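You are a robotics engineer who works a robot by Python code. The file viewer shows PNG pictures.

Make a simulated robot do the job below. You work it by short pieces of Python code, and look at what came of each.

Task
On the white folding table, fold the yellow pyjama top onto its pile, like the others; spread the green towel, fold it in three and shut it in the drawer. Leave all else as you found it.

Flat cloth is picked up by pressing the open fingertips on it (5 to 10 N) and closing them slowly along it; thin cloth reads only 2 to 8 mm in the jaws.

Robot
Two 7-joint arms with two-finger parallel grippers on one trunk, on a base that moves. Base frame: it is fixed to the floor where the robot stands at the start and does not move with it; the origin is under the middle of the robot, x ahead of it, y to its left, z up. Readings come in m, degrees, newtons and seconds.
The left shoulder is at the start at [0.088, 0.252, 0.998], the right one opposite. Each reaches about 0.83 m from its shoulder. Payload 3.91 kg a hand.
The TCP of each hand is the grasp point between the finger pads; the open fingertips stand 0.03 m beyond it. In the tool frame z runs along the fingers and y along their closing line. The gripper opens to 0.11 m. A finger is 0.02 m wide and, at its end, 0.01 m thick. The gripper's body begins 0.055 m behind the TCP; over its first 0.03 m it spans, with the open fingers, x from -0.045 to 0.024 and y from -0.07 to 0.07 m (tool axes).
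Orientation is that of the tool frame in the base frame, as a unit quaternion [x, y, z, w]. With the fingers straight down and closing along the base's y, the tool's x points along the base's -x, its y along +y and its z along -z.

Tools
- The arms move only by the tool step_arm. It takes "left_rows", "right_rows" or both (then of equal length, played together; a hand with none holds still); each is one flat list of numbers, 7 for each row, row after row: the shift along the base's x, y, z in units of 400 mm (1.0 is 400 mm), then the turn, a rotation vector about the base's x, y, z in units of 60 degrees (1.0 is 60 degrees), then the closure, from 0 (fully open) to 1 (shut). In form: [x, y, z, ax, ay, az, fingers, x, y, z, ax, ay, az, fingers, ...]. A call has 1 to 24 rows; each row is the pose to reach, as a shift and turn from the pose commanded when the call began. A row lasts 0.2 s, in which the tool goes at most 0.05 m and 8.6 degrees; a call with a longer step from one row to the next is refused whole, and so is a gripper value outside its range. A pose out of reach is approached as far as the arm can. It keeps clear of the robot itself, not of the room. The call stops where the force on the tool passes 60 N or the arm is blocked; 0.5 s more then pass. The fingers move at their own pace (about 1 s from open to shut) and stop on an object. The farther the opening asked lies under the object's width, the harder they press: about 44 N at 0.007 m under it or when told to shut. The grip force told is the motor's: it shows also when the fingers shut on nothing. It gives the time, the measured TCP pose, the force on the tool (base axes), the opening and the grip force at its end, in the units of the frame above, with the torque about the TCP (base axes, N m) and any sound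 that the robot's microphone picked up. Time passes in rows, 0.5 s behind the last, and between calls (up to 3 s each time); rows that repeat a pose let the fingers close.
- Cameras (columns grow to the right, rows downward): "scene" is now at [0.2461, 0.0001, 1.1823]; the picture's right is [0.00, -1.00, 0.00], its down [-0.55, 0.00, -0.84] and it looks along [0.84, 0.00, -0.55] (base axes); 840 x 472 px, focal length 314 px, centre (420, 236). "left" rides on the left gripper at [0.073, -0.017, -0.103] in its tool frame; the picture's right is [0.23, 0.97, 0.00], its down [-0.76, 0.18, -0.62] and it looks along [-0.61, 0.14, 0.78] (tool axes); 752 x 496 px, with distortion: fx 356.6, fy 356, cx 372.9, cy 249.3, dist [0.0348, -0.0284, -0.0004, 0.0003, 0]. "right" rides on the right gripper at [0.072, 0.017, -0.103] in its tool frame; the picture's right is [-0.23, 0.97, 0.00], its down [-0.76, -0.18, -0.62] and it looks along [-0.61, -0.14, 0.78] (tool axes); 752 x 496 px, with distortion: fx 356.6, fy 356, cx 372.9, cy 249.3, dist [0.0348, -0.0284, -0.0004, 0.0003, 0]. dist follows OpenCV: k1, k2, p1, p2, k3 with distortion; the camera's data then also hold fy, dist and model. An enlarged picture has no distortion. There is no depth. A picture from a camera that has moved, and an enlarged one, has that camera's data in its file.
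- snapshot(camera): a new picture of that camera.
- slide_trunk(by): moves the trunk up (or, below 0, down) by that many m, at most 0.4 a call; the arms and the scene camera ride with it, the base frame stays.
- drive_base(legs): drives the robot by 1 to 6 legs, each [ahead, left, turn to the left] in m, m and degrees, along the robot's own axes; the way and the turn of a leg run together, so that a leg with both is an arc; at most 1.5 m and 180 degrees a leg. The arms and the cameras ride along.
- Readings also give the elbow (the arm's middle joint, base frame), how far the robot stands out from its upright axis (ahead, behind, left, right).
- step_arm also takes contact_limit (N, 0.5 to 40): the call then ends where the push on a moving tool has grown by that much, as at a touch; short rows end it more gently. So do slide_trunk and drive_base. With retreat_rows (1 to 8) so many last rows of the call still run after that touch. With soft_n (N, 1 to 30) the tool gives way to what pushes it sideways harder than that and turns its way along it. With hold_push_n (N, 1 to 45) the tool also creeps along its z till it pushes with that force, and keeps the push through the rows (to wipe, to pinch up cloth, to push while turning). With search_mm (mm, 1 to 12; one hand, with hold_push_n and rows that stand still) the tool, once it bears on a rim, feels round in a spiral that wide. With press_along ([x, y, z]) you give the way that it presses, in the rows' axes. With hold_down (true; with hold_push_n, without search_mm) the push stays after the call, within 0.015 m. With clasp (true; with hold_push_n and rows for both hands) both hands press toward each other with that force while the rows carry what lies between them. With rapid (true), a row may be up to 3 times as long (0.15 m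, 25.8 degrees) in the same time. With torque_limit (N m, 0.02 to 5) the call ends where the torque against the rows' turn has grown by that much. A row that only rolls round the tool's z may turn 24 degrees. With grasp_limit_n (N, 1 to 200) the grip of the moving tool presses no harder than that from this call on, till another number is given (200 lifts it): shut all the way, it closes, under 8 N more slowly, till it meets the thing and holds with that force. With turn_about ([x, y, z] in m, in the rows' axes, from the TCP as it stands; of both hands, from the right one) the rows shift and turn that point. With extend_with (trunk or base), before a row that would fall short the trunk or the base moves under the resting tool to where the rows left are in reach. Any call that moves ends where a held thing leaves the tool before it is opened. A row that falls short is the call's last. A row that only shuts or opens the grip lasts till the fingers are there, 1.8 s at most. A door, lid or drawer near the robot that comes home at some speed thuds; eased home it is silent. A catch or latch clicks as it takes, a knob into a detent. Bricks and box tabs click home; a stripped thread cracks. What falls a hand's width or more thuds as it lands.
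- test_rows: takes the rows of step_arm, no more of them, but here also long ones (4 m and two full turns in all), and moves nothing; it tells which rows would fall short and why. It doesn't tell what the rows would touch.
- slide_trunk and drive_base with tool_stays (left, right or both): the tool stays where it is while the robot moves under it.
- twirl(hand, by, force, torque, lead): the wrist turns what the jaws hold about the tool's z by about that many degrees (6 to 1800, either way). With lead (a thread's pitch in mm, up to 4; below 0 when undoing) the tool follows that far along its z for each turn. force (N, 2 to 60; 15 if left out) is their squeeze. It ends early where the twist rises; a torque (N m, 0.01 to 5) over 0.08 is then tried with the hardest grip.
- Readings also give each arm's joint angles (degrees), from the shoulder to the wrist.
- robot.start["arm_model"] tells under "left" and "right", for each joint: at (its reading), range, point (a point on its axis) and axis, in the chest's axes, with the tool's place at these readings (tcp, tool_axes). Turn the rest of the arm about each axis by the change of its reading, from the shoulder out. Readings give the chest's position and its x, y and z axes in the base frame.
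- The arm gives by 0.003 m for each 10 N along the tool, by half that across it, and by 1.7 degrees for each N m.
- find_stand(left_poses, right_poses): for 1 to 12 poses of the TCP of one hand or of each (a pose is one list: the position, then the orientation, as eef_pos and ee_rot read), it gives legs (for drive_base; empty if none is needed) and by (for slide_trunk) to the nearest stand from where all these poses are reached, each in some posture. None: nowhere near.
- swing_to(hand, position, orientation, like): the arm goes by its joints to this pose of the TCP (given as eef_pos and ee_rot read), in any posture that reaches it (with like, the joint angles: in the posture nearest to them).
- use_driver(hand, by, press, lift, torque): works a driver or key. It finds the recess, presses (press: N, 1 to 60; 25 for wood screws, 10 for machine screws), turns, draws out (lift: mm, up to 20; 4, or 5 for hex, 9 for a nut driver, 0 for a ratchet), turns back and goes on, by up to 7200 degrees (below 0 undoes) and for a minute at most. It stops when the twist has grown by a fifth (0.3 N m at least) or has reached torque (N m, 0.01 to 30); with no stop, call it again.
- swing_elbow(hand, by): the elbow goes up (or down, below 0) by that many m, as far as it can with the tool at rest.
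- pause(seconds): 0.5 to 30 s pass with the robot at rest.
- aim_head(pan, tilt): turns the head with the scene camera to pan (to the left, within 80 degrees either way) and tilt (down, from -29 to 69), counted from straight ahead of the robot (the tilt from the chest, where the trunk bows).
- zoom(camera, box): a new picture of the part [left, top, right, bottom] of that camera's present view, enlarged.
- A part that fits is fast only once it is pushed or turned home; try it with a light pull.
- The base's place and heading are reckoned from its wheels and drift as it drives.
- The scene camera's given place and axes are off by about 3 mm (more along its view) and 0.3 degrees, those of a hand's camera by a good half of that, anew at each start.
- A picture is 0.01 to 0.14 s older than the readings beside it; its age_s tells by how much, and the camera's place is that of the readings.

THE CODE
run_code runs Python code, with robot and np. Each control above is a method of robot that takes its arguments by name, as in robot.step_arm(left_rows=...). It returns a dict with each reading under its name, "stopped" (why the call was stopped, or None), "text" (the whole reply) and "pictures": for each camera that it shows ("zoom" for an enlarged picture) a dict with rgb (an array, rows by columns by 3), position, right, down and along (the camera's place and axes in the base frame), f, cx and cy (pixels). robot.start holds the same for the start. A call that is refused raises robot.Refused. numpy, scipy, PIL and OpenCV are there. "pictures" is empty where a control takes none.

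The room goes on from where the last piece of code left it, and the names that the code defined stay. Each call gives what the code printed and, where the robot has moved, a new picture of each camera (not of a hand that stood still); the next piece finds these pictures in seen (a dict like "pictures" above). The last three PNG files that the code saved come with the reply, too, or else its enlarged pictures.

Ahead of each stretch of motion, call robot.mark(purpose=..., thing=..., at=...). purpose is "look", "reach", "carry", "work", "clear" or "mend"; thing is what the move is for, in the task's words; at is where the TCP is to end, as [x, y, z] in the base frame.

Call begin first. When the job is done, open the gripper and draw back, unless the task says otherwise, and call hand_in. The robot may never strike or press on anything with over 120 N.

Request:
begin()

```text
The code runs in /workdir/runs/start0.
time: 0.0
left_eef_pos: [0.549, 0.2535, 0.9677]
left_ee_rot: [0.001, 1.0, 0.003, 0.002]
left_wrist_force: [0.0, 0.0, 0.0]
left_ft_torque: [0.0, 0.0, 0.0]
left_gripper_width: 0.11
left_grasp_force: 0.1
left_joint angles: [151.4, 43.6, -99.2, 92.3, 108.3, -98.0, 48.3]
left_elbow: [0.3261, 0.4601, 1.106]
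right_eef_pos: [0.3383, -0.1365, 1.0602]
right_ee_rot: [0.001, 1.0, 0.003, 0.003]
right_wrist_force: [0.0, 0.0, 0.0]
right_ft_torque: [0.0, 0.0, 0.0]
right_gripper_width: 0.11
right_grasp_force: 0.0
right_joint angles: [157.1, 37.1, -73.9, 120.0, -49.8, 104.7, -87.8]
right_elbow: [0.3251, -0.4299, 1.152]
trunk travel left (down, up): [-0.257, 0.257]
robot x, y, heading: [-0.004, -0.0024, 0.0]
stands out: [0.6, 0.32, 0.53, 0.5]
chest position: [0.072, -0.0002, 1.0098]
chest axes: [[0.8106, 0.0, -0.5856], [0.0, 1.0, 0.0], [0.5856, 0.0, 0.8106]]
head pan, tilt: [0.0, 33.1]
at 0 s; pictures: scene, right, left
```

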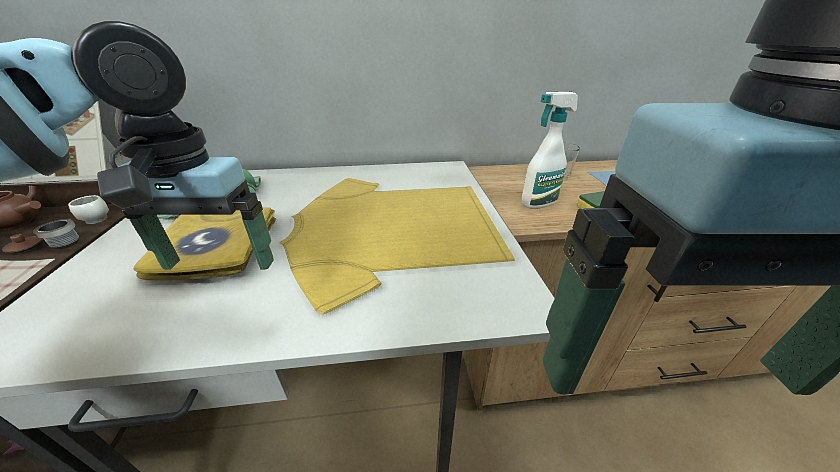

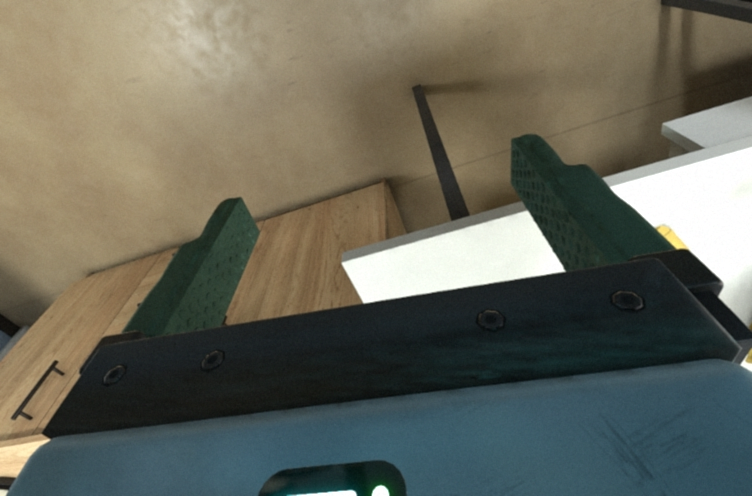

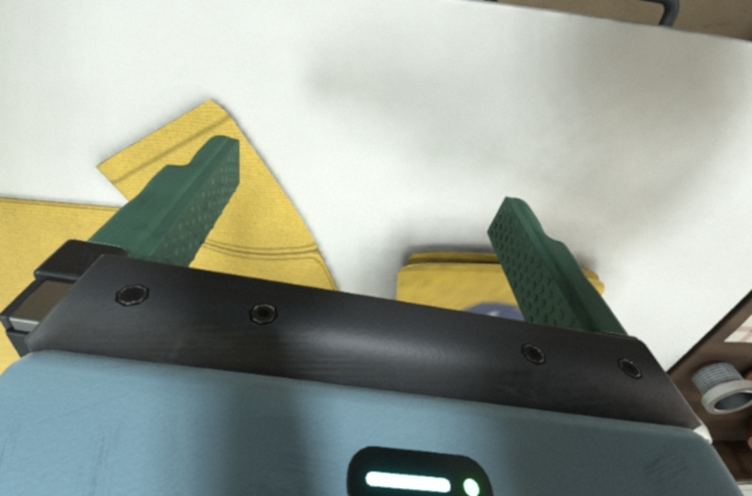

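```python
import json
print(robot.start.keys())
print({k:(v if k!='rgb' else v.shape) for k,v in robot.start['pictures']['scene'].items()})
print({k:(v if k!='rgb' else v.shape) for k,v in robot.start['pictures']['left'].items()})
print(json.dumps(robot.start['arm_model'],default=lambda o: np.array(o).tolist()))
z1=robot.zoom(camera='scene',box=[110,150,330,300])
z2=robot.zoom(camera='scene',box=[260,150,540,330])
z3=robot.zoom(camera='scene',box=[0,330,320,472])
print({k:(v if k!='rgb' else v.shape) for k,v in z1['pictures']['zoom'].items()})
```

```text
dict_keys(['stopped', 'text', 'time', 'left_eef_pos', 'left_ee_rot', 'left_wrist_force', 'left_ft_torque', 'left_gripper_width', 'left_grasp_force', 'left_joint angles', 'left_elbow', 'right_eef_pos', 'right_ee_rot', 'right_wrist_force', 'right_ft_torque', 'right_gripper_width', 'right_grasp_force', 'right_joint angles', 'right_elbow', 'trunk travel left (down, up)', 'robot x, y, heading', 'stands out', 'chest position', 'chest axes', 'head pan, tilt', 'pictures', 'arm_model'])
{'position': array([2.4610e-01, 1.0000e-04, 1.1823e+00]), 'right': array([ 0., -1.,  0.]), 'down': array([-0.5463,  0.    , -0.8376]), 'along': array([ 0.8376,  0.    , -0.5463]), 'f': 314.2, 'cx': 420.0, 'cy': 236.0, 'age_s': 0.047, 'rgb': (472, 840, 3)}
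{'position': array([0.4759, 0.236 , 1.0696]), 'right': array([-0.2263,  0.9741,  0.0063]), 'down': array([0.7588, 0.1722, 0.6281]), 'along': array([ 0.6108,  0.1469, -0.778 ]), 'f': 356.6, 'cx': 372.9, 'cy': 249.3, 'fy': 356.0, 'dist': array([ 0.0348, -0.0284, -0.0004,  0.0003,  0.    ]), 'model': 'radial', 'age_s': 0.028, 'rgb': (496, 752, 3)}
{"left": {"at": [151.36, 43.62, -99.22, 92.28, 108.28, -97.97, 48.31], "range": [[-66.0, 170.0], [-23.0, 147.0], [-147.0, 147.0], [2.0, 144.0], [-164.0, 164.0], [-115.0, 115.0], [-172.0, 172.0]], "point": [[0.02, 0.182, 0.0], [0.02, 0.252, 0.0], [0.0546, 0.3209, 0.0634], [0.1495, 0.4601, 0.2271], [0.2049, 0.4071, 0.2954], [0.2995, 0.2522, 0.3989], [0.3319, 0.2525, 0.3544]], "axis": [[0.0, -1.0, 0.0], [-0.8777, 0.0, 0.4793], [-0.347, -0.6899, -0.6354], [0.8134, 0.1159, -0.5701], [-0.4527, 0.7415, -0.4952], [-0.602, -0.6639, -0.4437], [-0.5886, -0.0065, 0.8084]], "slides": [false, false, false, false, false, false, false], "tcp": [0.4114, 0.2534, 0.2453], "tool_axes": [[-0.8084, 0.0016, -0.5886], [-0.0025, 1.0, 0.0062], [0.5886, 0.0065, -0.8084]]}, "right": {"at": [157.11, 37.15, -73.89, 120.04, -49.84, 104.7, -87.83], "range": [[-66.0, 170.0], [-23.0, 147.0], [-147.0, 147.0], [2.0, 144.0], [-164.0, 164.0], [-115.0, 115.0], [-172.0, 172.0]], "point": [[0.02, -0.182, 0.0], [0.02, -0.252, 0.0], [0.051, -0.3123, 0.0733], [0.1223, -0.43, 0.2636], [0.1121, -0.3393, 0.3109], [0.0742, -0.1377, 0.3503], [0.1067, -0.1374, 0.3059]], "axis": [[0.0, -1.0, 0.0], [0.9212, 0.0, -0.389], [0.3101, -0.6039, 0.7343], [-0.9502, -0.2212, 0.2194], [-0.1812, 0.9652, 0.1886], [-0.8065, -0.0361, -0.5901], [0.5903, 0.0056, -0.8072]], "slides": [false, false, false, false, false, false, false], "tcp": [0.1864, -0.1366, 0.1969], "tool_axes": [[-0.8072, 0.0017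, -0.5903], [-0.0019, 1.0, 0.0055], [0.5903, 0.0056, -0.8072]]}}
{'position': array([2.4610e-01, 1.0000e-04, 1.1823e+00]), 'right': array([ 0., -1.,  0.]), 'down': array([-0.5463,  0.    , -0.8376]), 'along': array([ 0.8376,  0.    , -0.5463]), 'f': 988.8, 'cx': 1049.3, 'cy': 270.6, 'age_s': 0.047, 'rgb': (472, 840, 3)}
at 0 s; pictures: 002_zoom.png, 003_zoom.png, 004_zoom.png
```

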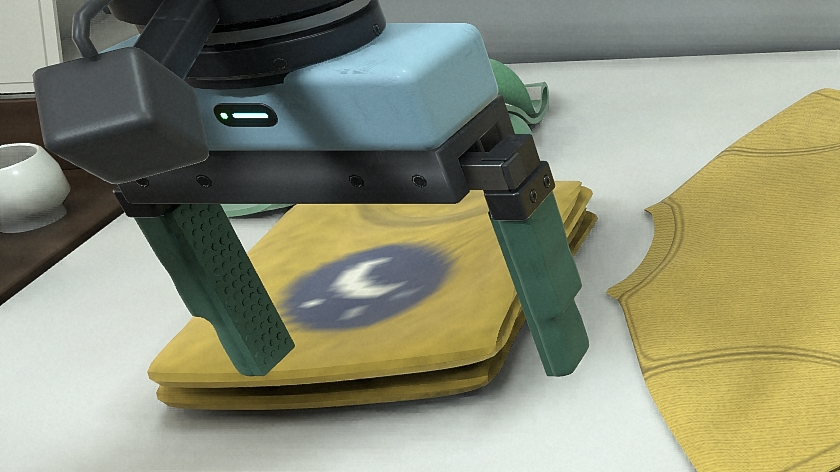

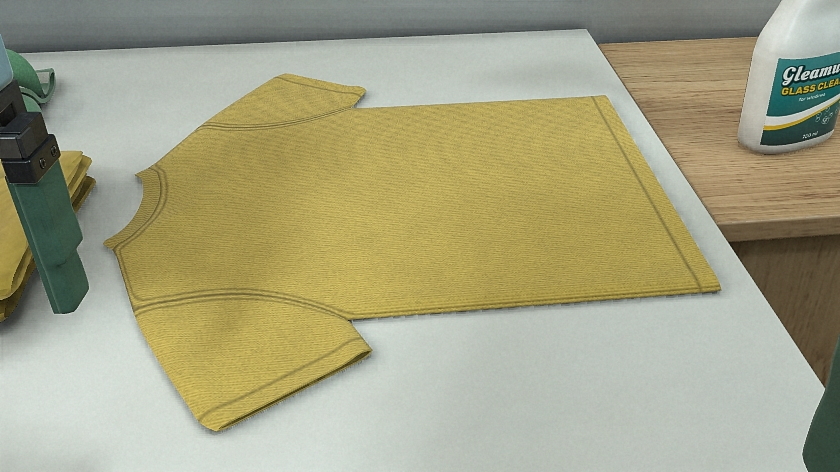

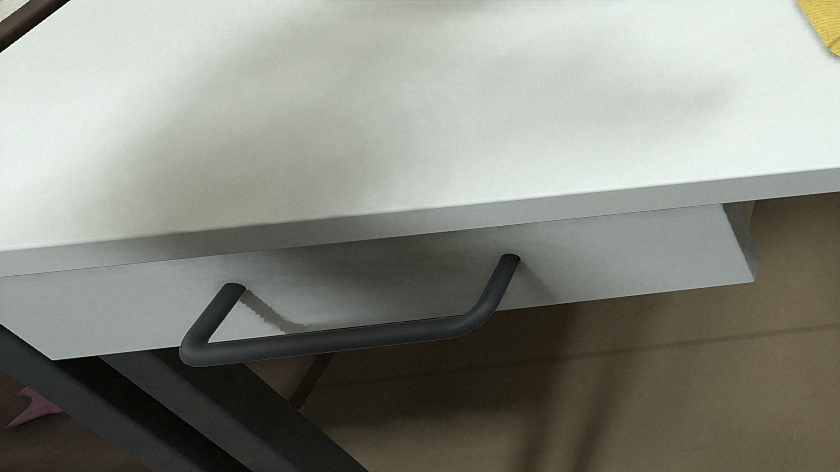

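```python
import cv2
from PIL import Image, ImageDraw
from scipy.spatial.transform import Rotation as R
np.set_printoptions(precision=4,suppress=True,linewidth=160)
def ray(p,u,v):
    if 'dist' in p and p.get('dist') is not None:
        K=np.array([[p['f'],0,p['cx']],[0,p.get('fy',p['f']),p['cy']],[0,0,1.]])
        x,y=cv2.undistortPoints(np.array([[[u,v]]],float),K,np.array(p['dist'],float))[0,0]
    else:
        x,y=(u-p['cx'])/p['f'],(v-p['cy'])/p['f']
    d=np.array(p['along'])+x*np.array(p['right'])+y*np.array(p['down'])
    return np.array(p['position'],float),d/np.linalg.norm(d)
def onz(p,u,v,z):
    o,d=ray(p,u,v); return o+d*(z-o[2])/d[2]
def tri(*obs):
    A=np.zeros((3,3));b=np.zeros(3);rs=[]
    for p,u,v in obs:
        o,d=ray(p,u,v);M=np.eye(3)-np.outer(d,d);A+=M;b+=M@o;rs.append((o,M))
    X=np.linalg.solve(A,b)
    return X,[round(float(np.linalg.norm(M@(X-o))),4) for o,M in rs]
def proj(p,X):
    X=np.atleast_2d(X)-np.array(p['position'])
    zz=X@np.array(p['along']);x=X@np.array(p['right'])/zz;y=X@np.array(p['down'])/zz
    if p.get('dist') is not None:
        k1,k2,p1,p2,k3=p['dist'];r2=x*x+y*y;s=1+k1*r2+k2*r2*r2+k3*r2**3
        x,y=x*s+2*p1*x*y+p2*(r2+2*x*x),y*s+p1*(r2+2*y*y)+2*p2*x*y
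    return np.stack([p['cx']+p['f']*x,p['cy']+p.get('fy',p['f'])*y],1)
P0=robot.start['pictures']
Z1,Z2,Z3=[z['pictures']['zoom'] for z in (z1,z2,z3)]
print(tri((Z2,215,431),(P0['left'],212,98)))
print(tri((Z2,371,351),(P0['left'],97,166)))
print(tri((P0['scene'],549,333),(P0['right'],342,262)))
print(tri((Z1,148,372),(P0['left'],604,285)))
print(tri((Z3,752,282),(P0['right'],663,124)))
```

```text
(array([0.5713, 0.1488, 0.8265]), [0.0046, 0.0046])
(array([0.6391, 0.0659, 0.8267]), [0.0036, 0.0036])
(array([ 0.7001, -0.2791,  0.6343]), [0.0011, 0.0011])
(array([0.6223, 0.4439, 0.878 ]), [0.0037, 0.0037])
(array([0.5093, 0.2028, 0.7129]), [0.0009, 0.0009])
at 0 s; pictures: none, as the robot has not moved
```

```python
def topview(p,z,x0,x1,y0,y1,s=1000,name=None,grid=0.05):
    # picture: up = +x, left = +y
    H=int((x1-x0)*s);W=int((y1-y0)*s)
    xs=x1-(np.arange(H)+.5)/s; ys=y1-(np.arange(W)+.5)/s
    X,Y=np.meshgrid(xs,ys,indexing='ij')
    pts=np.stack([X.ravel(),Y.ravel(),np.full(X.size,z)],1)
    uv=proj(p,pts).astype(np.float32)
    beh=((pts-np.array(p['position']))@np.array(p['along']))<0.02
    uv[beh]=-100
    im=cv2.remap(np.ascontiguousarray(p['rgb']),uv[:,0].reshape(H,W)-.5,uv[:,1].reshape(H,W)-.5,cv2.INTER_CUBIC)
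    I=Image.fromarray(im);D=ImageDraw.Draw(I,'RGBA')
    if grid:
        for x in np.arange(np.ceil(x0/grid)*grid,x1,grid):
            r=(x1-x)*s;D.line([(0,r),(W,r)],fill=(255,0,0,60));D.text((2,r),'%.2f'%x,fill=(255,0,0,255))
        for y in np.arange(np.ceil(y0/grid)*grid,y1,grid):
            c=(y1-y)*s;D.line([(c,0),(c,H)],fill=(255,0,0,60));D.text((c+2,2),'%.2f'%y,fill=(255,0,0,255))
    if name:I.save(name)
    return I
topview(P0['scene'],0.825,0.4,1.3,-0.5,0.9,900,'top.png')
for n,(u,v) in dict(hemN=(720,291),hemF=(607,96),pitN=(352,320),pitF=(355,108),slN1=(371,351),slN2=(215,431),slF1=(366,90),slF2=(283,73),neckN=(104,244),neckF=(136,175),shN=(136,314),shF=(203,125),tabFR=(587,29)).items():
    print(n,onz(Z2,u,v,0.826))
print(onz(P0['scene'],549,333,.825),onz(P0['scene'],0,389,.825),onz(P0['scene'],553,296,.825))
```

```text
hemN [ 0.7078 -0.1746  0.826 ]
hemF [ 1.0396 -0.1403  0.826 ]
pitN [0.6759 0.0811 0.826 ]
pitF [1.0103 0.119  0.826 ]
slN1 [0.645  0.0652 0.826 ]
slN2 [0.577  0.1475 0.826 ]
slF1 [1.0549 0.1127 0.826 ]
slF2 [1.1009 0.2094 0.826 ]
neckN [0.7665 0.282  0.826 ]
neckF [0.8731 0.294  0.826 ]
shN [0.6823 0.2287 0.826 ]
shF [0.9715 0.2624 0.826 ]
tabFR [ 1.2412 -0.1429  0.826 ]
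[ 0.5431 -0.1822  0.825 ] [0.4601 0.5007 0.825 ] [ 0.6171 -0.2141  0.825 ]
at 0 s; pictures: top.png
```

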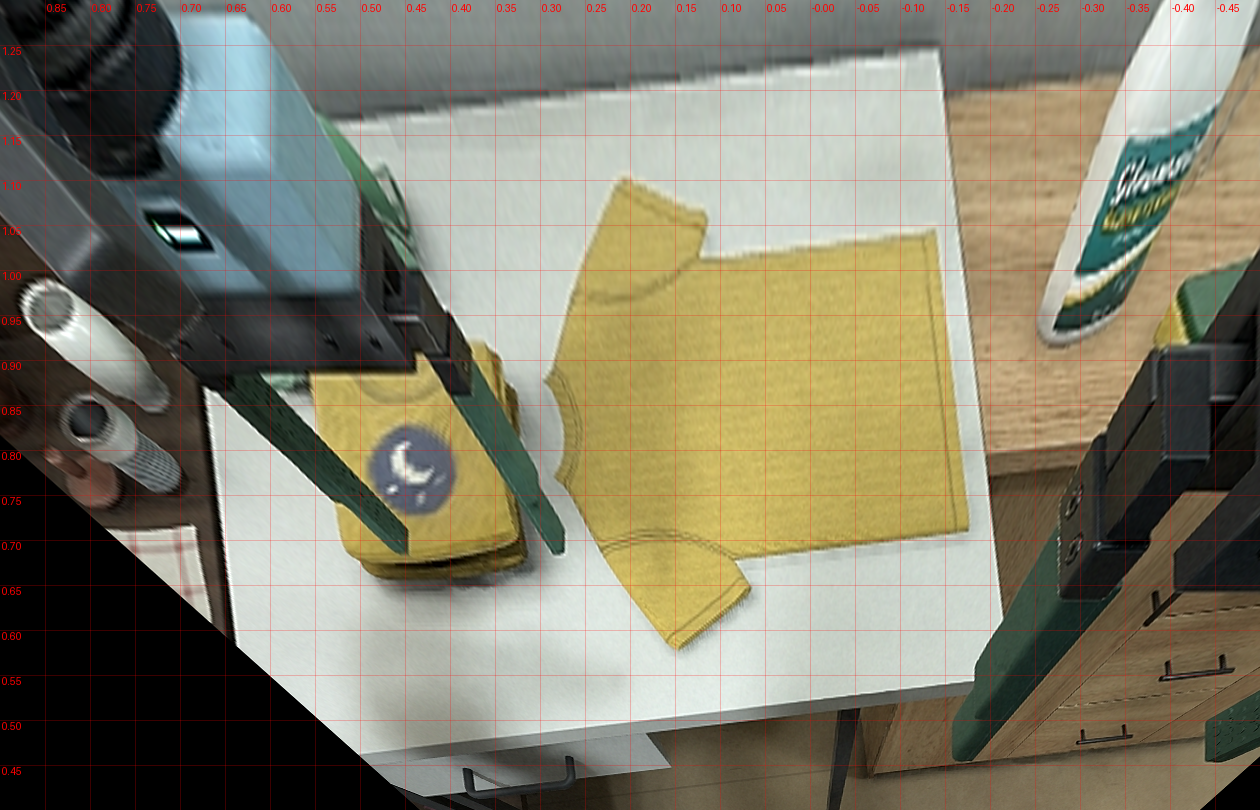

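```python
S=P0['scene'];Rr=P0['right']
print('leg foot',onz(Rr,418,88,0),'sideboard foot',onz(S,482,406,0),onz(Rr,385,181,0),onz(S,770,373,0))
print('left bar',onz(Rr,662,2,0),onz(Z3,298,405,0))
TH=np.radians(6.7)
def W(u,v,z=0.): return np.array([u*np.cos(TH)-v*np.sin(TH),u*np.sin(TH)+v*np.cos(TH),z])
def UV(p): p=np.asarray(p);return np.stack([p[...,0]*np.cos(TH)+p[...,1]*np.sin(TH),-p[...,0]*np.sin(TH)+p[...,1]*np.cos(TH),p[...,2]],-1)
def ori(yaw=0,tilt=0,roll=0):
    # yaw from the table's axes; tilt>0: fingers lean along the yawed +u (about the closing line); roll about yawed u
    return R.from_euler('z',np.degrees(TH)+yaw,degrees=True)*R.from_euler('y',-tilt,degrees=True)*R.from_euler('x',roll,degrees=True)*R.from_quat([0,1,0,0])
def pose(u,v,z,*a): return list(W(u,v,z))+list(ori(*a).as_quat())
for t in (0,20,35,50):
    r=robot.find_stand(left_poses=[pose(1.09,0.08,0.855,0,t),pose(0.61,0.08,0.855,0,t)],right_poses=[pose(1.0,-0.24,0.855,0,t),pose(0.69,-0.24,0.855,0,t)])
    print(t,r['text'] if isinstance(r,dict) else r)
```

```text
leg foot [ 0.5956 -0.046   0.    ] sideboard foot [ 0.8873 -0.2333  0.    ] [ 0.8807 -0.2093  0.    ] [ 1.0236 -1.4448  0.    ]
left bar [0.5296 0.6272 0.    ] [0.7497 1.0414 0.    ]
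0 legs: None
by: None
20 legs: [[0.375, 0.3, 0.0], [0.0, 0.0, -15.0]]
by: 0.1
35 legs: None
by: None
50 legs: None
by: None
at 0 s; pictures: scene
```

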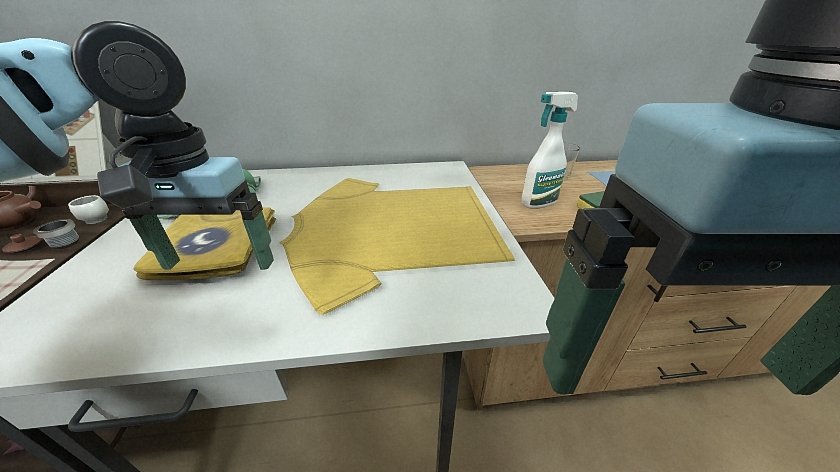

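```python
for t in (0,20,35,50):
    r=robot.find_stand(left_poses=[pose(1.09,0.08,0.855,0,t)],right_poses=[pose(1.0,-0.24,0.855,0,t)])
    print('far',t,r['legs'],r['by'])
for t in (0,20,35,50):
    r=robot.find_stand(left_poses=[pose(0.61,0.08,0.855,0,t)],right_poses=[pose(0.69,-0.24,0.855,0,t)])
    print('near',t,r['legs'],r['by'])
for x in (0.7,0.8,0.9,1.0):
  for t in (0,30):
    r=robot.find_stand(left_poses=[[x,0.25,0.855]+list(ori(-6.7,t).as_quat())])
    print(x,t,r['legs'],r['by'])
```

```text
far 0 None None
far 20 [[0.45, 0.225, 0.0]] 0.2
far 35 [[0.375, 0.225, 0.0]] 0.0
far 50 [[0.375, 0.225, 0.0], [0.0, 0.0, -15.0]] 0.1
near 0 [[0.15, 0.0, 0.0]] 0.0
near 20 [[0.075, 0.0, 0.0]] 0.0
near 35 [] -0.1
near 50 [] 0.0
0.7 0 [[0.15, 0.0, 0.0]] 0.0
0.7 30 [] 0.0
0.8 0 [[0.225, 0.0, 0.0]] 0.0
0.8 30 [[0.15, 0.0, 0.0]] 0.0
0.9 0 [[0.3, 0.075, 0.0]] 0.0
0.9 30 [[0.225, 0.0, 0.0]] 0.0
1.0 0 [[0.3, 0.075, 0.0], [0.0, 0.0, -30.0]] 0.0
1.0 30 [[0.3, 0.075, 0.0]] 0.0
at 0 s; pictures: scene
```

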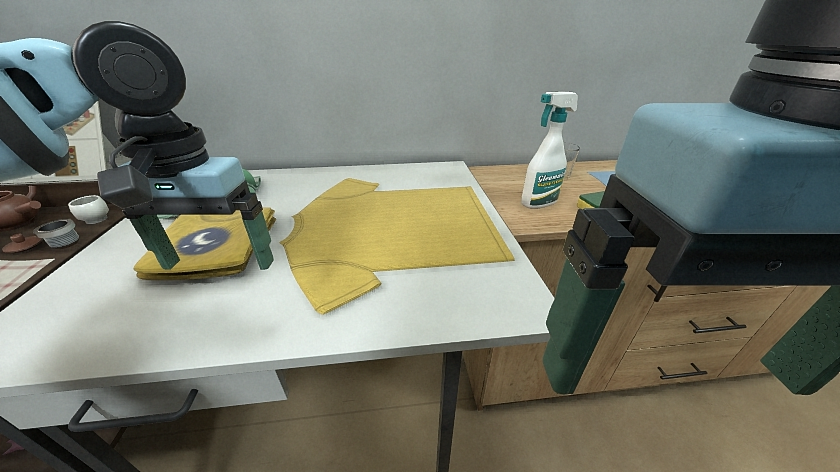

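```python
ST=dict(robot.start)
def rows_to(hand,poses,st=None):
    # poses: list of (pos, Rotation, closure)
    p0,r0=CMD[hand]
    out=[]
    for p,r,c in poses:
        out+=list((np.array(p)-p0)/0.4)+list((r*r0.inv()).as_rotvec()/np.radians(60))+[c]
    return [float(x) for x in out]
CMD={h:(np.array(ST[h+'_eef_pos']),R.from_quat(ST[h+'_ee_rot'])) for h in ('left','right')}
for x,t in ((0.62,0),(0.68,0),(0.72,0),(0.74,30),(0.78,30),(0.8,30),(0.82,45),(0.85,45)):
    r=robot.test_rows(left_rows=rows_to('left',[([x,0.25,0.855],ori(-6.7,t),0)]))
    print(x,t,r['text'])
```

```text
0.62 0 every row is in reach
0.68 0 every row is in reach
0.72 0 every row is in reach
0.74 30 every row is in reach
0.78 30 every row is in reach
0.8 30 every row is in reach
0.82 45 every row is in reach
0.85 45 every row is in reach
at 0 s; pictures: scene
```

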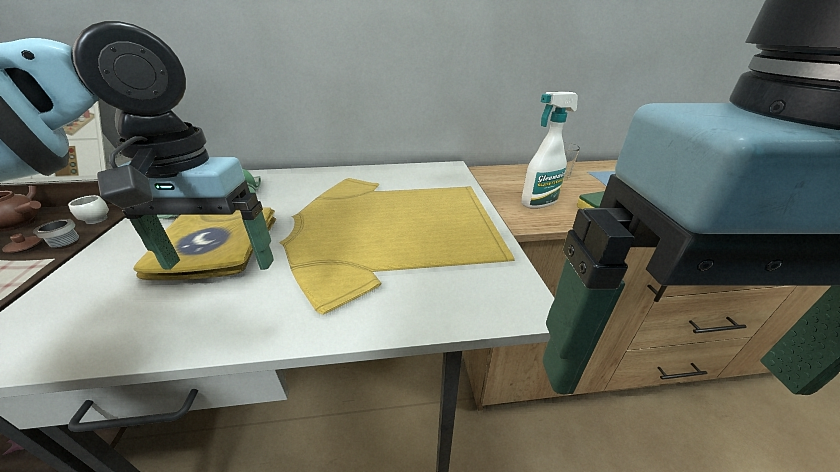

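```python
def upd(r,show=True):
    global ST
    ST=dict(ST);ST.update({k:v for k,v in r.items() if k not in('pictures',)})
    for h in ('left','right'):
        CMD[h]=(np.array(ST[h+'_eef_pos']),R.from_quat(ST[h+'_ee_rot']))
    if show: brief(r)
    return r
def brief(r):
    print('t',r.get('time'),'stopped:',r.get('stopped'),'base',r.get('robot x, y, heading'))
    for h in ('left','right'):
        if h+'_eef_pos' in r:
            print(' ',h,'uv',UV(np.array(r[h+'_eef_pos'])),'F',r.get(h+'_wrist_force'),'w',r.get(h+'_gripper_width'),'g',r.get(h+'_grasp_force'),'q',r.get(h+'_joint angles'))
    known=set(robot.start.keys())
    ex={k:v for k,v in r.items() if k not in known}
    if ex: print('  extra',ex)
robot.mark(purpose='reach',thing='yellow pyjama top',at=[0.74,0.31,0.968])
r=upd(robot.drive_base(legs=[[0.226,-0.005,6.7]]))
print(r['text'])
r=upd(robot.aim_head(pan=12,tilt=52))
print(r['text'])
```

```text
t 1.6 stopped: None base [0.229, 0.0078, 6.4]
  left uv [0.7814 0.2327 0.9662] F [0.3, 0.1, -0.3] w 0.11 g 0.1 q [151.4, 43.6, -99.2, 92.2, 108.3, -98.0, 48.3]
  right uv [ 0.569  -0.1559  1.0595] F [0.5, 0.1, 0.2] w 0.11 g 0.1 q [157.1, 37.1, -73.9, 120.0, -49.8, 104.7, -87.9]
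time: 1.6
left_eef_pos: [0.7489, 0.3223, 0.9662]
left_ee_rot: [-0.055, 0.998, 0.003, 0.0]
left_wrist_force: [0.3, 0.1, -0.3]
left_ft_torque: [0.0, 0.01, 0.02]
left_gripper_width: 0.11
left_grasp_force: 0.1
left_joint angles: [151.4, 43.6, -99.2, 92.2, 108.3, -98.0, 48.3]
left_elbow: [0.5019, 0.5019, 1.1059]
right_eef_pos: [0.5833, -0.0885, 1.0595]
right_ee_rot: [-0.055, 0.998, 0.003, 0.001]
right_wrist_force: [0.5, 0.1, 0.2]
right_ft_torque: [0.0, 0.04, 0.01]
right_gripper_width: 0.11
right_grasp_force: 0.1
right_joint angles: [157.1, 37.1, -73.9, 120.0, -49.8, 104.7, -87.9]
right_elbow: [0.6001, -0.3819, 1.152]
trunk travel left (down, up): [-0.257, 0.257]
robot x, y, heading: [0.229, 0.0078, 6.4]
stands out: [0.61, 0.32, 0.53, 0.5]
chest position: [0.303, 0.0174, 1.0095]
chest axes: [[0.8041, 0.0896, -0.5877], [-0.1112, 0.9938, -0.0006], [0.584, 0.0659, 0.8091]]
head pan, tilt: [0.0, 33.2]
t 2.6 stopped: None base [0.2288, 0.0078, 6.4]
  left uv [0.7787 0.232  0.9676] F [-0.2, 0.2, 0.2] w 0.11 g 0.1 q [151.4, 43.6, -99.2, 92.3, 108.3, -98.0, 48.3]
  right uv [ 0.5658 -0.1567  1.0602] F [0.1, 0.1, 0.2] w 0.11 g 0.0 q [157.1, 37.1, -73.9, 120.0, -49.8, 104.7, -87.8]
  extra {'cut short': 'leg 1'}
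time: 2.6
left_eef_pos: [0.7463, 0.3213, 0.9676]
left_ee_rot: [-0.055, 0.998, 0.004, 0.001]
left_wrist_force: [-0.2, 0.2, 0.2]
left_ft_torque: [-0.02, -0.03, 0.01]
left_gripper_width: 0.11
left_grasp_force: 0.1
left_joint angles: [151.4, 43.6, -99.2, 92.3, 108.3, -98.0, 48.3]
left_elbow: [0.5019, 0.5019, 1.1059]
right_eef_pos: [0.5802, -0.0896, 1.0602]
right_ee_rot: [-0.055, 0.998, 0.003, 0.002]
right_wrist_force: [0.1, 0.1, 0.2]
right_ft_torque: [0.0, 0.02, 0.01]
right_gripper_width: 0.11
right_grasp_force: 0.0
right_joint angles: [157.1, 37.1, -73.9, 120.0, -49.8, 104.7, -87.8]
right_elbow: [0.6001, -0.3831, 1.1521]
trunk travel left (down, up): [-0.257, 0.257]
robot x, y, heading: [0.2288, 0.0078, 6.4]
stands out: [0.6, 0.32, 0.53, 0.5]
chest position: [0.3002, 0.0166, 1.0098]
chest axes: [[0.8056, 0.0901, -0.5855], [-0.1111, 0.9938, 0.0], [0.5819, 0.065, 0.8107]]
head pan, tilt: [0.0, 33.1]
cut short: leg 1
at 3 s; pictures: scene, right, left
```

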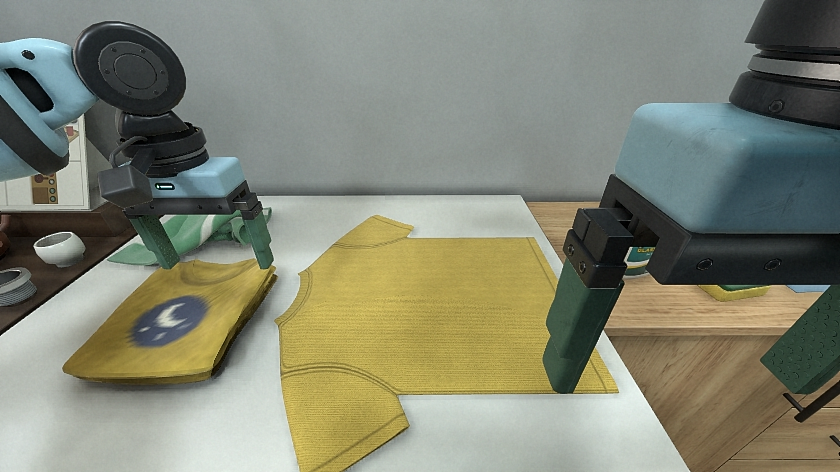

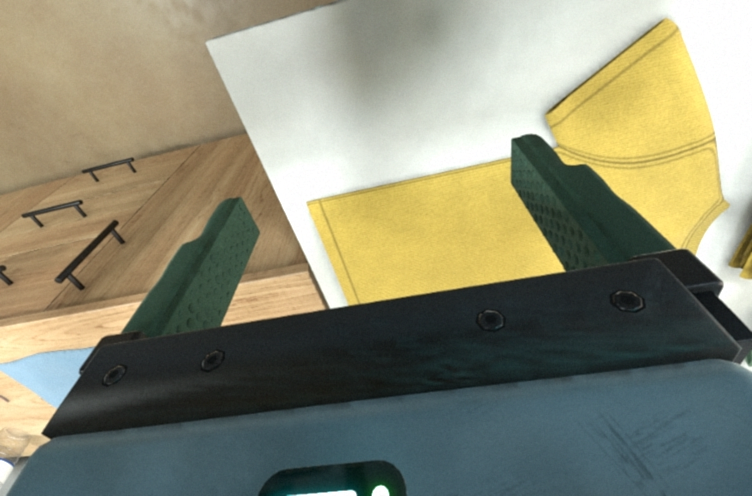

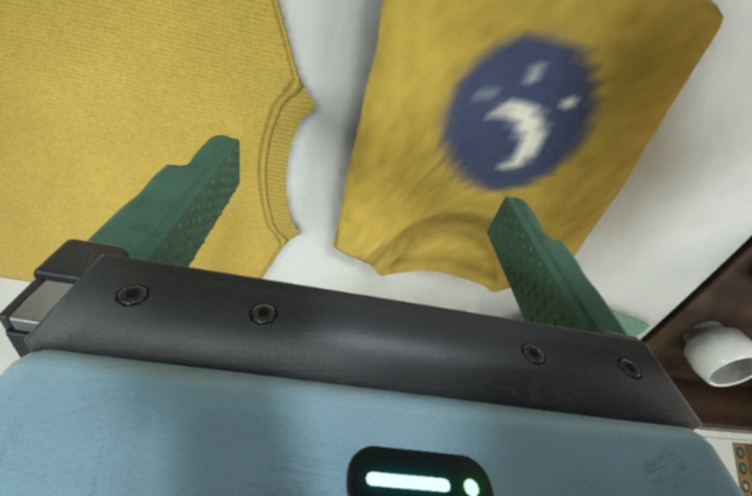

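```python
P1=dict(seen)
a=robot.zoom(camera='scene',box=[40,240,300,400])['pictures']['zoom']
b=robot.zoom(camera='scene',box=[90,180,310,290])['pictures']['zoom']
c=robot.zoom(camera='left',box=[300,0,752,330])['pictures']['zoom']
Za,Zb,Zc=a,b,c
```

```text
at 3 s; pictures: 039_zoom.png, 040_zoom.png, 041_zoom.png
```

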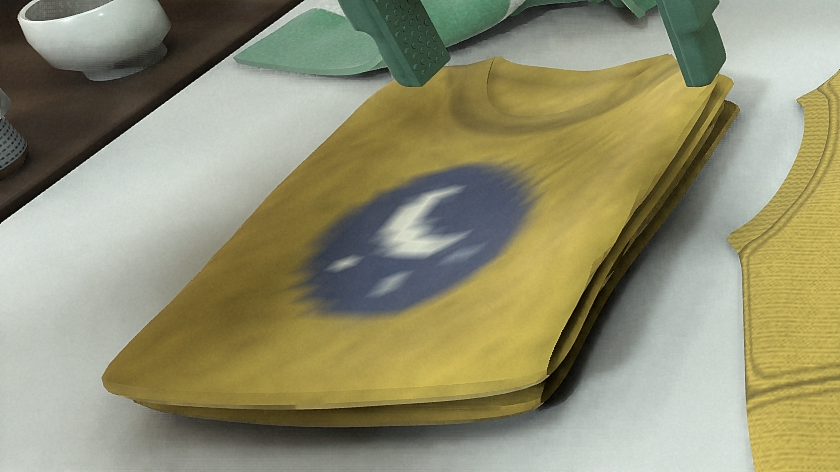

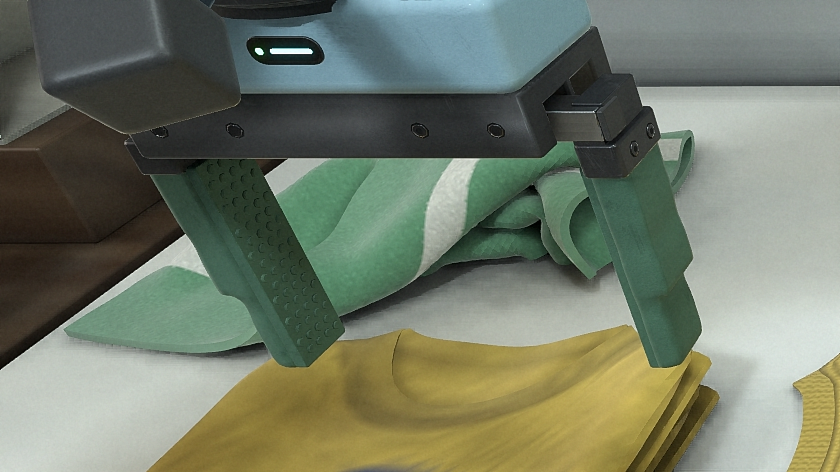

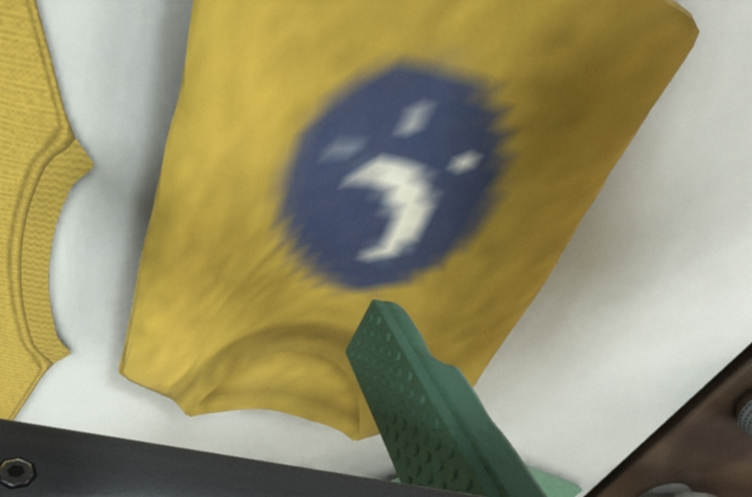

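```python
def T(name,*o):
    X,e=tri(*o);print(name,UV(X),e);return X
T('pile neckL',(Za,496,57),(Zc,358,439),(Zb,404,329)[:3])
T('pile neckL2',(Za,496,57),(Zc,358,439))
T('pile neckR',(Za,668,55),(Zc,189,416))
T('pile farR',(Za,722,73),(Zc,120,372))
T('pile nearL',(Za,102,378),(Zc,699,32))
T('star',(Za,344,264),(Zc,465,162))
T('star2',(Za,390,284),(Zc,416,118))
T('shirt neckN',(Za,728,239),(Zc,93,167))
T('shirt neckF',(Za,797,99),(Zc,71,353))
T('hemN',(P1['scene'],619,393),(P1['right'],307,202))
T('slN1',(P1['scene'],409,426),(P1['right'],545,115))
T('neckN',(Za,728,239),(P1['right'],730,204),(Zc,93,167))
T('slN2',(P1['right'],670,17),(P0['left'],212,98))
T('hemN',(P1['scene'],619,393),(Z2,720,291))
T('neckN',(Za,728,239),(Z2,104,244))
```

```text
pile neckL [0.9014 0.3628 0.8556] [0.0033, 0.0066, 0.0033]
pile neckL2 [0.9001 0.3638 0.8555] [0.0049, 0.0049]
pile neckR [0.9079 0.267  0.8504] [0.0035, 0.0035]
pile farR [0.8793 0.2228 0.8583] [0.0044, 0.0044]
pile nearL [0.6891 0.3812 0.8685] [0.0029, 0.0029]
star [0.7429 0.3308 0.8671] [0.0036, 0.0036]
star2 [0.7339 0.3066 0.8644] [0.004, 0.004]
shirt neckN [0.79   0.194  0.8259] [0.0037, 0.0037]
shirt neckF [0.8994 0.1947 0.823 ] [0.004, 0.004]
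hemN [ 0.681  -0.2562  0.8228] [0.0022, 0.0022]
slN1 [ 0.6423 -0.009   0.8289] [0.0022, 0.0022]
neckN [0.7891 0.194  0.8276] [0.004, 0.0008, 0.0036]
slN2 [0.5826 0.0845 0.8259] [0.0013, 0.0013]
hemN [ 0.6816 -0.255   0.8264] [0.0006, 0.0006]
neckN [0.7915 0.1902 0.8281] [0.0007, 0.0007]
at 3 s; pictures: none, as the robot has not moved
```

```python
def tv(p,z,u0,u1,v0,v1,s=1500,name=None,grid=0.05,marks=(),lines=()):
    H=int((u1-u0)*s);Wd=int((v1-v0)*s)
    us=u1-(np.arange(H)+.5)/s; vs=v1-(np.arange(Wd)+.5)/s
    U,V=np.meshgrid(us,vs,indexing='ij');U=U.ravel();V=V.ravel()
    pts=np.stack([U*np.cos(TH)-V*np.sin(TH),U*np.sin(TH)+V*np.cos(TH),np.full(U.size,z)],1)
    uv=proj(p,pts).astype(np.float32)
    d=pts-np.array(p['position']);zz=d@np.array(p['along'])
    uv[zz<0.45*np.linalg.norm(d,axis=1)]=-100
    im=cv2.remap(np.ascontiguousarray(p['rgb']),uv[:,0].reshape(H,Wd)-.5,uv[:,1].reshape(H,Wd)-.5,cv2.INTER_CUBIC)
    I=Image.fromarray(im);D=ImageDraw.Draw(I,'RGBA')
    if grid:
        for x in np.arange(np.ceil(u0/grid)*grid,u1,grid):
            r=(u1-x)*s;D.line([(0,r),(Wd,r)],fill=(255,0,0,60));D.text((2,r),'%.2f'%x,fill=(255,0,0,255))
        for y in np.arange(np.ceil(v0/grid)*grid,v1,grid):
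            c=(v1-y)*s;D.line([(c,0),(c,H)],fill=(255,0,0,60));D.text((c+2,2),'%.2f'%y,fill=(255,0,0,255))
    for m in marks:
        r=(u1-m[0])*s;c=(v1-m[1])*s;D.ellipse([c-3,r-3,c+3,r+3],fill=(0,0,255,255))
    for L in lines:
        D.line([((v1-m[1])*s,(u1-m[0])*s) for m in L],fill=(0,0,255,200))
    if name:I.save(name)
    return I
def side(ims,name):
    Wd=sum(i.width for i in ims);H=max(i.height for i in ims);O=Image.new('RGB',(Wd,H));x=0
    for i in ims:O.paste(i,(x,0));x+=i.width
    O.save(name)
side([tv(Za,0.863,0.62,0.96,0.16,0.46,2000),tv(P1['left'],0.863,0.62,0.96,0.16,0.46,2000)],'pile.png')
tv(P1['scene'],0.826,0.5,1.25,-0.35,0.65,1200,'all.png')
tv(P1['right'],0.826,0.48,0.85,-0.32,0.25,2000,'near.png')
```

```text
at 3 s; pictures: pile.png, all.png, near.png
```

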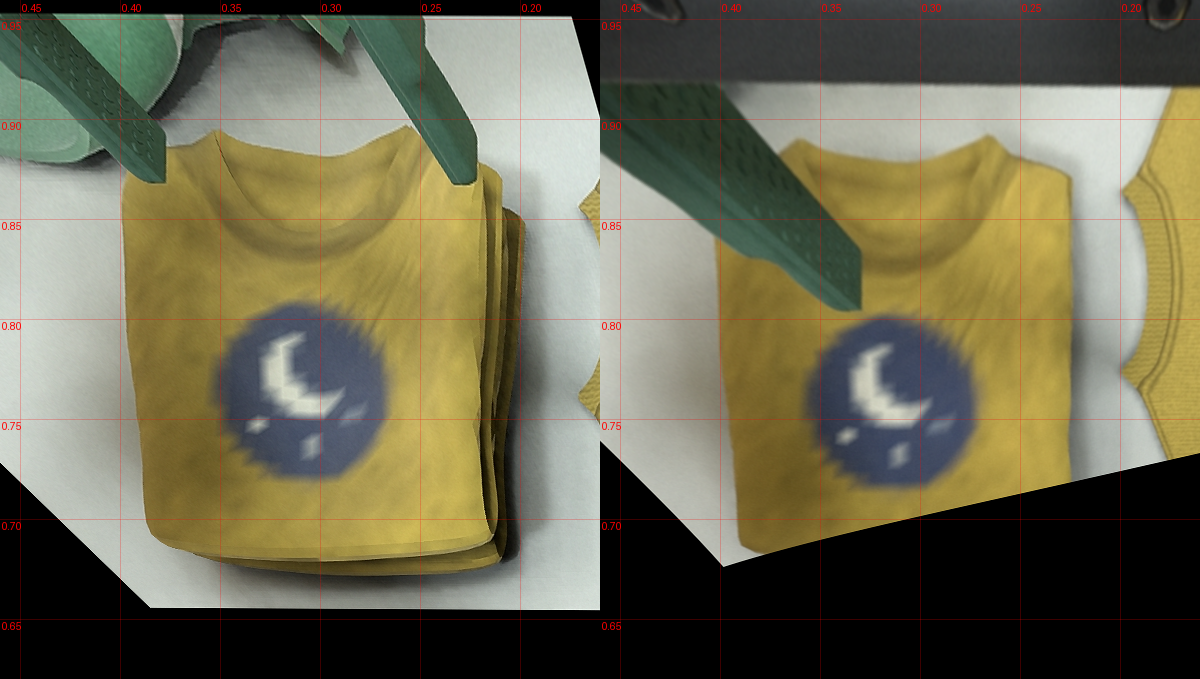

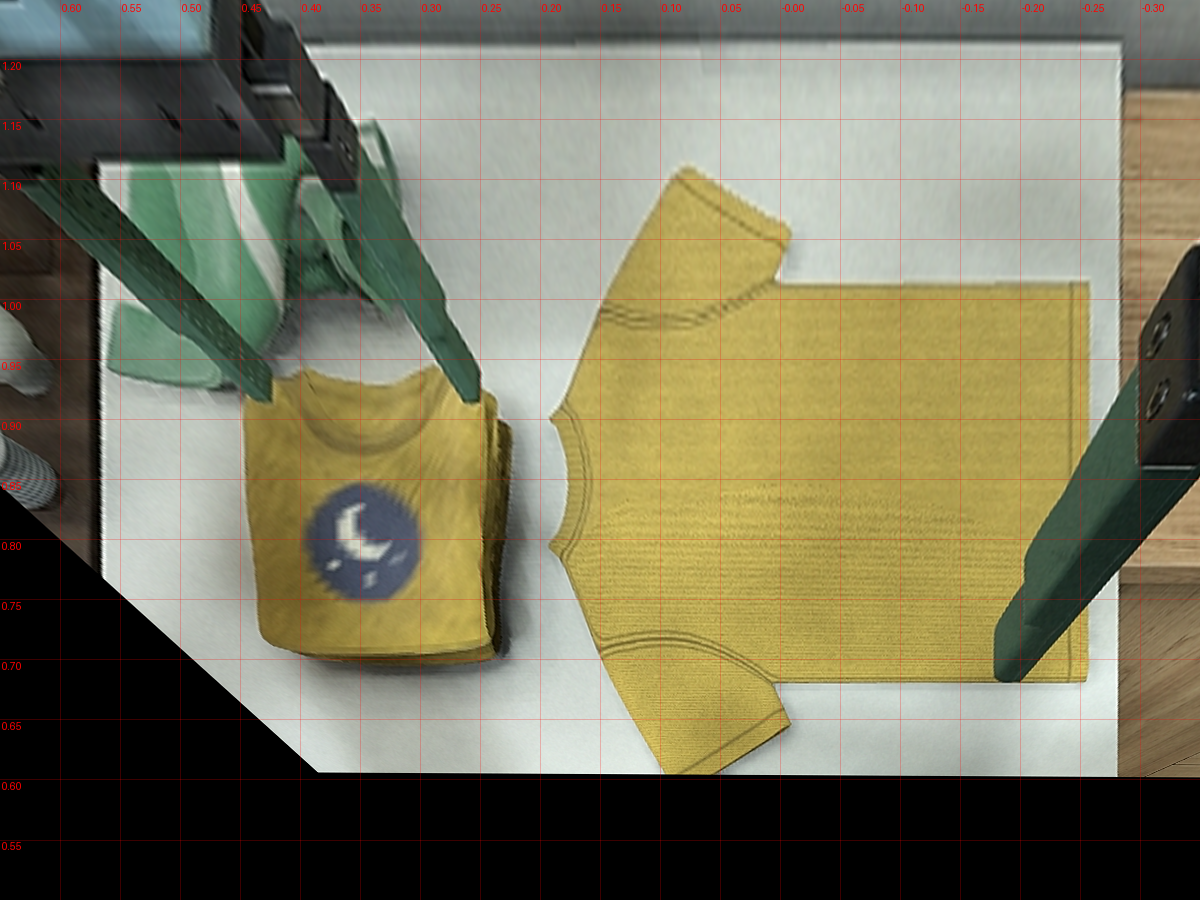

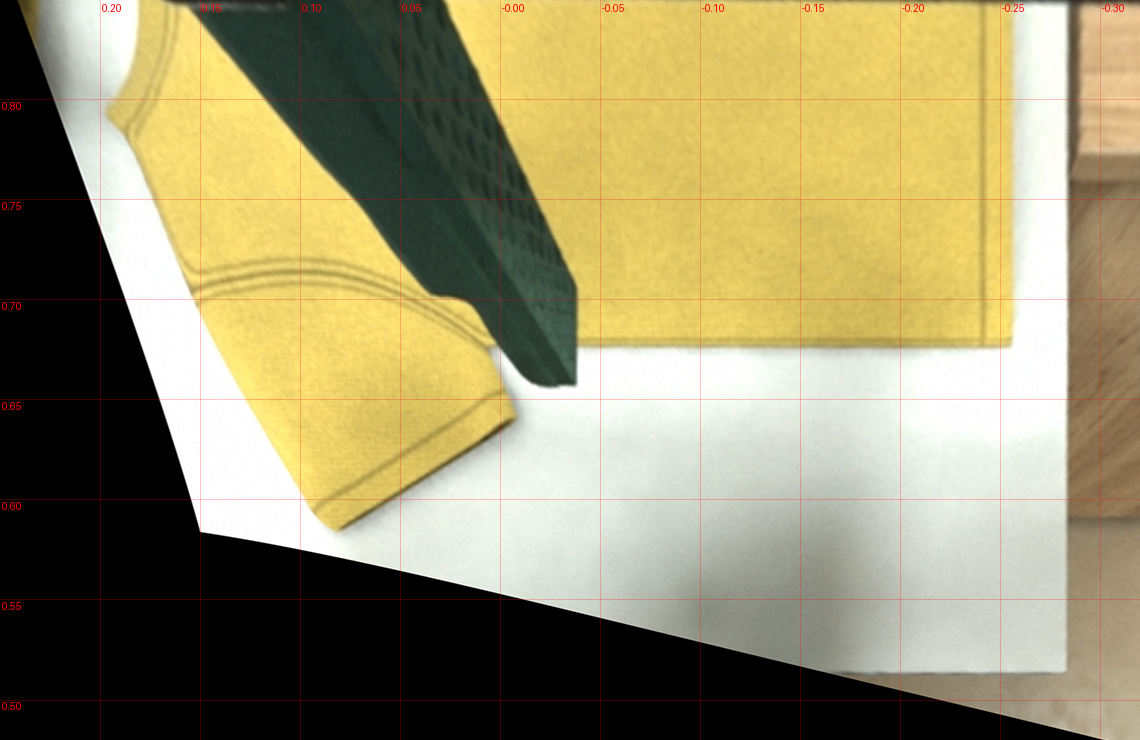

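```python
from scipy.interpolate import CubicSpline, PchipInterpolator
from scipy.spatial.transform import RotationSpline, Slerp
GR={'left':0.,'right':0.}
def cl(w): return float(np.clip(1-w/0.11,0,1))
def K(u,v,z,yaw=0,tilt=0,roll=0,w=None,c=None):
    return (W(u,v,z),ori(yaw,tilt,roll),c if c is not None else (None if w is None else cl(w)))
def curve(hand,keys,start=None):
    p0,r0=CMD[hand] if start is None else start[:2]
    P=[np.array(p0)];Q=[r0];C=[GR[hand] if start is None else start[2]]
    for p,r,c in keys:
        P.append(np.array(p));Q.append(r);C.append(C[-1] if c is None else c)
    return np.array(P),Q,np.array(C)
def plan(left=None,right=None,step=0.04,ang=7.5,ease=True,nmin=1,hold=0):
    hs={h:curve(h,k) for h,k in (('left',left),('right',right)) if k}
    n=len(next(iter(hs.values()))[0]);assert all(len(x[0])==n for x in hs.values())
    d=np.zeros(n-1)
    for P,Q,C in hs.values():
        for i in range(n-1):
            d[i]=max(d[i],np.linalg.norm(P[i+1]-P[i])/step,np.degrees((Q[i+1]*Q[i].inv()).magnitude())/ang,abs(C[i+1]-C[i])*4,0.05)
    s=np.r_[0,np.cumsum(d)]
    N=max(int(np.ceil(s[-1]+(1.5 if ease else 0))),nmin)
    while True:
        if ease and N>=4:
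            vel=np.minimum(1,np.minimum((np.arange(N)+1)/2.2,(N-np.arange(N))/2.2))
        else: vel=np.ones(N)
        t=np.cumsum(vel)/vel.sum()*s[-1];t[-1]=s[-1]
        out={};ok=True
        for h,(P,Q,C) in hs.items():
            pp=PchipInterpolator(s,P)(t) if n>2 else P[0]+np.outer(t/s[-1],P[1]-P[0])
            rr=Slerp(s,R.concatenate(Q))(t);cc=np.interp(t,s,C)
            out[h]=[(pp[i],rr[i],float(cc[i])) for i in range(N)]
            ap=np.vstack([P[0],pp]);ar=R.concatenate([Q[0],rr])
            if np.linalg.norm(np.diff(ap,axis=0),axis=1).max()>min(0.048,step*1.25) or np.degrees((ar[1:]*ar[:-1].inv()).magnitude()).max()>8.3: ok=False
        if ok:break
        N+=1
    for h in out: out[h]+= [out[h][-1]]*hold
    return out
def test(pl):
    N=len(next(iter(pl.values())));idx=np.unique(np.round(np.linspace(0,N-1,min(N,24))).astype(int))
    r=robot.test_rows(**{h+'_rows':rows_to(h,[v[i] for i in idx]) for h,v in pl.items()})
    return N,r['text']
def run(pl,show=True,**kw):
    N=len(next(iter(pl.values())));k=int(np.ceil(N/24));sz=int(np.ceil(N/k))
    for i in range(0,N,sz):
        r=robot.step_arm(**{h+'_rows':rows_to(h,v[i:i+sz]) for h,v in pl.items()},**kw)
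        upd(r,False)
        for h,v in pl.items(): GR[h]=v[i:i+sz][-1][2]
        if r.get('stopped'):break
    if show:brief(r)
    return r
for ly in (-103,77):
    pl=plan(left=[K(0.62,0.073,0.885,ly,w=0.04),K(0.636,0.069,0.856,ly),K(0.76,0.069,0.97,ly+13),K(0.88,0.069,0.865,ly+26)])
    print('L',ly,test(pl))
for ry in (-45,135):
    pl=plan(right=[K(0.70,-0.235,0.885,ry,w=0.04),K(0.717,-0.218,0.856,ry),K(0.76,-0.218,0.91,ry-45),K(0.80,-0.218,0.865,ry-90)])
    print('R',ry,test(pl))
```

```text
L -103 (25, 'every row is in reach')
L 77 (22, 'every row is in reach')
R -45 (21, 'every row is in reach')
R 135 (33, 'right hand would fall short: row 9, 10, 11, 12, 13, 14, 15, 16, 17, 18, 19, 20, 21, 22, 23 (row 9: joint 6, 7 at its end (1 is at the shoulder); short by 0.012 m and 6.0 degrees; another posture of the arm reaches the last pose; with extend_with the robot looks for a place from which the rows are in reach)')
at 3 s; pictures: scene
```

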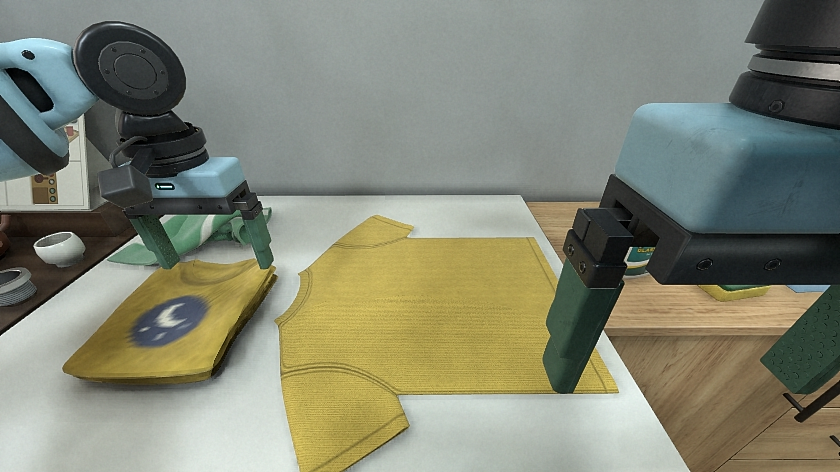

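```python
robot.mark(purpose='reach',thing='yellow pyjama top',at=list(W(0.618,0.073,0.882)))
pl=plan(left=[K(0.66,0.11,0.935,-75,w=0.055),K(0.618,0.073,0.882,-103,w=0.038)],
        right=[K(0.68,-0.22,0.95,-33,w=0.055),K(0.7045,-0.2305,0.882,-45,w=0.038)])
r=run(pl)
r=upd(robot.aim_head(pan=0,tilt=52),False);print(r['head pan, tilt'],r.get('cut short'))
```

```text
t 6.3 stopped: None base [0.2288, 0.0078, 6.4]
  left uv [0.6181 0.0732 0.8816] F [-0.2, 0.0, 0.0] w 0.0374 g 0.1 q [140.3, 31.7, -90.7, 125.3, 104.0, -88.7, -9.3]
  right uv [ 0.705  -0.2305  0.8814] F [-0.2, 0.0, 0.3] w 0.0369 g 0.0 q [139.6, 47.9, -93.7, 114.2, -79.0, 92.0, -69.0]
  extra {"left joints allow a turn about the tool's z of": [160.0, -190.0], "right joints allow a turn about the tool's z of": [240.0, -100.0]}
[0.0, 51.9] None
at 8 s; pictures: scene, right, left
```

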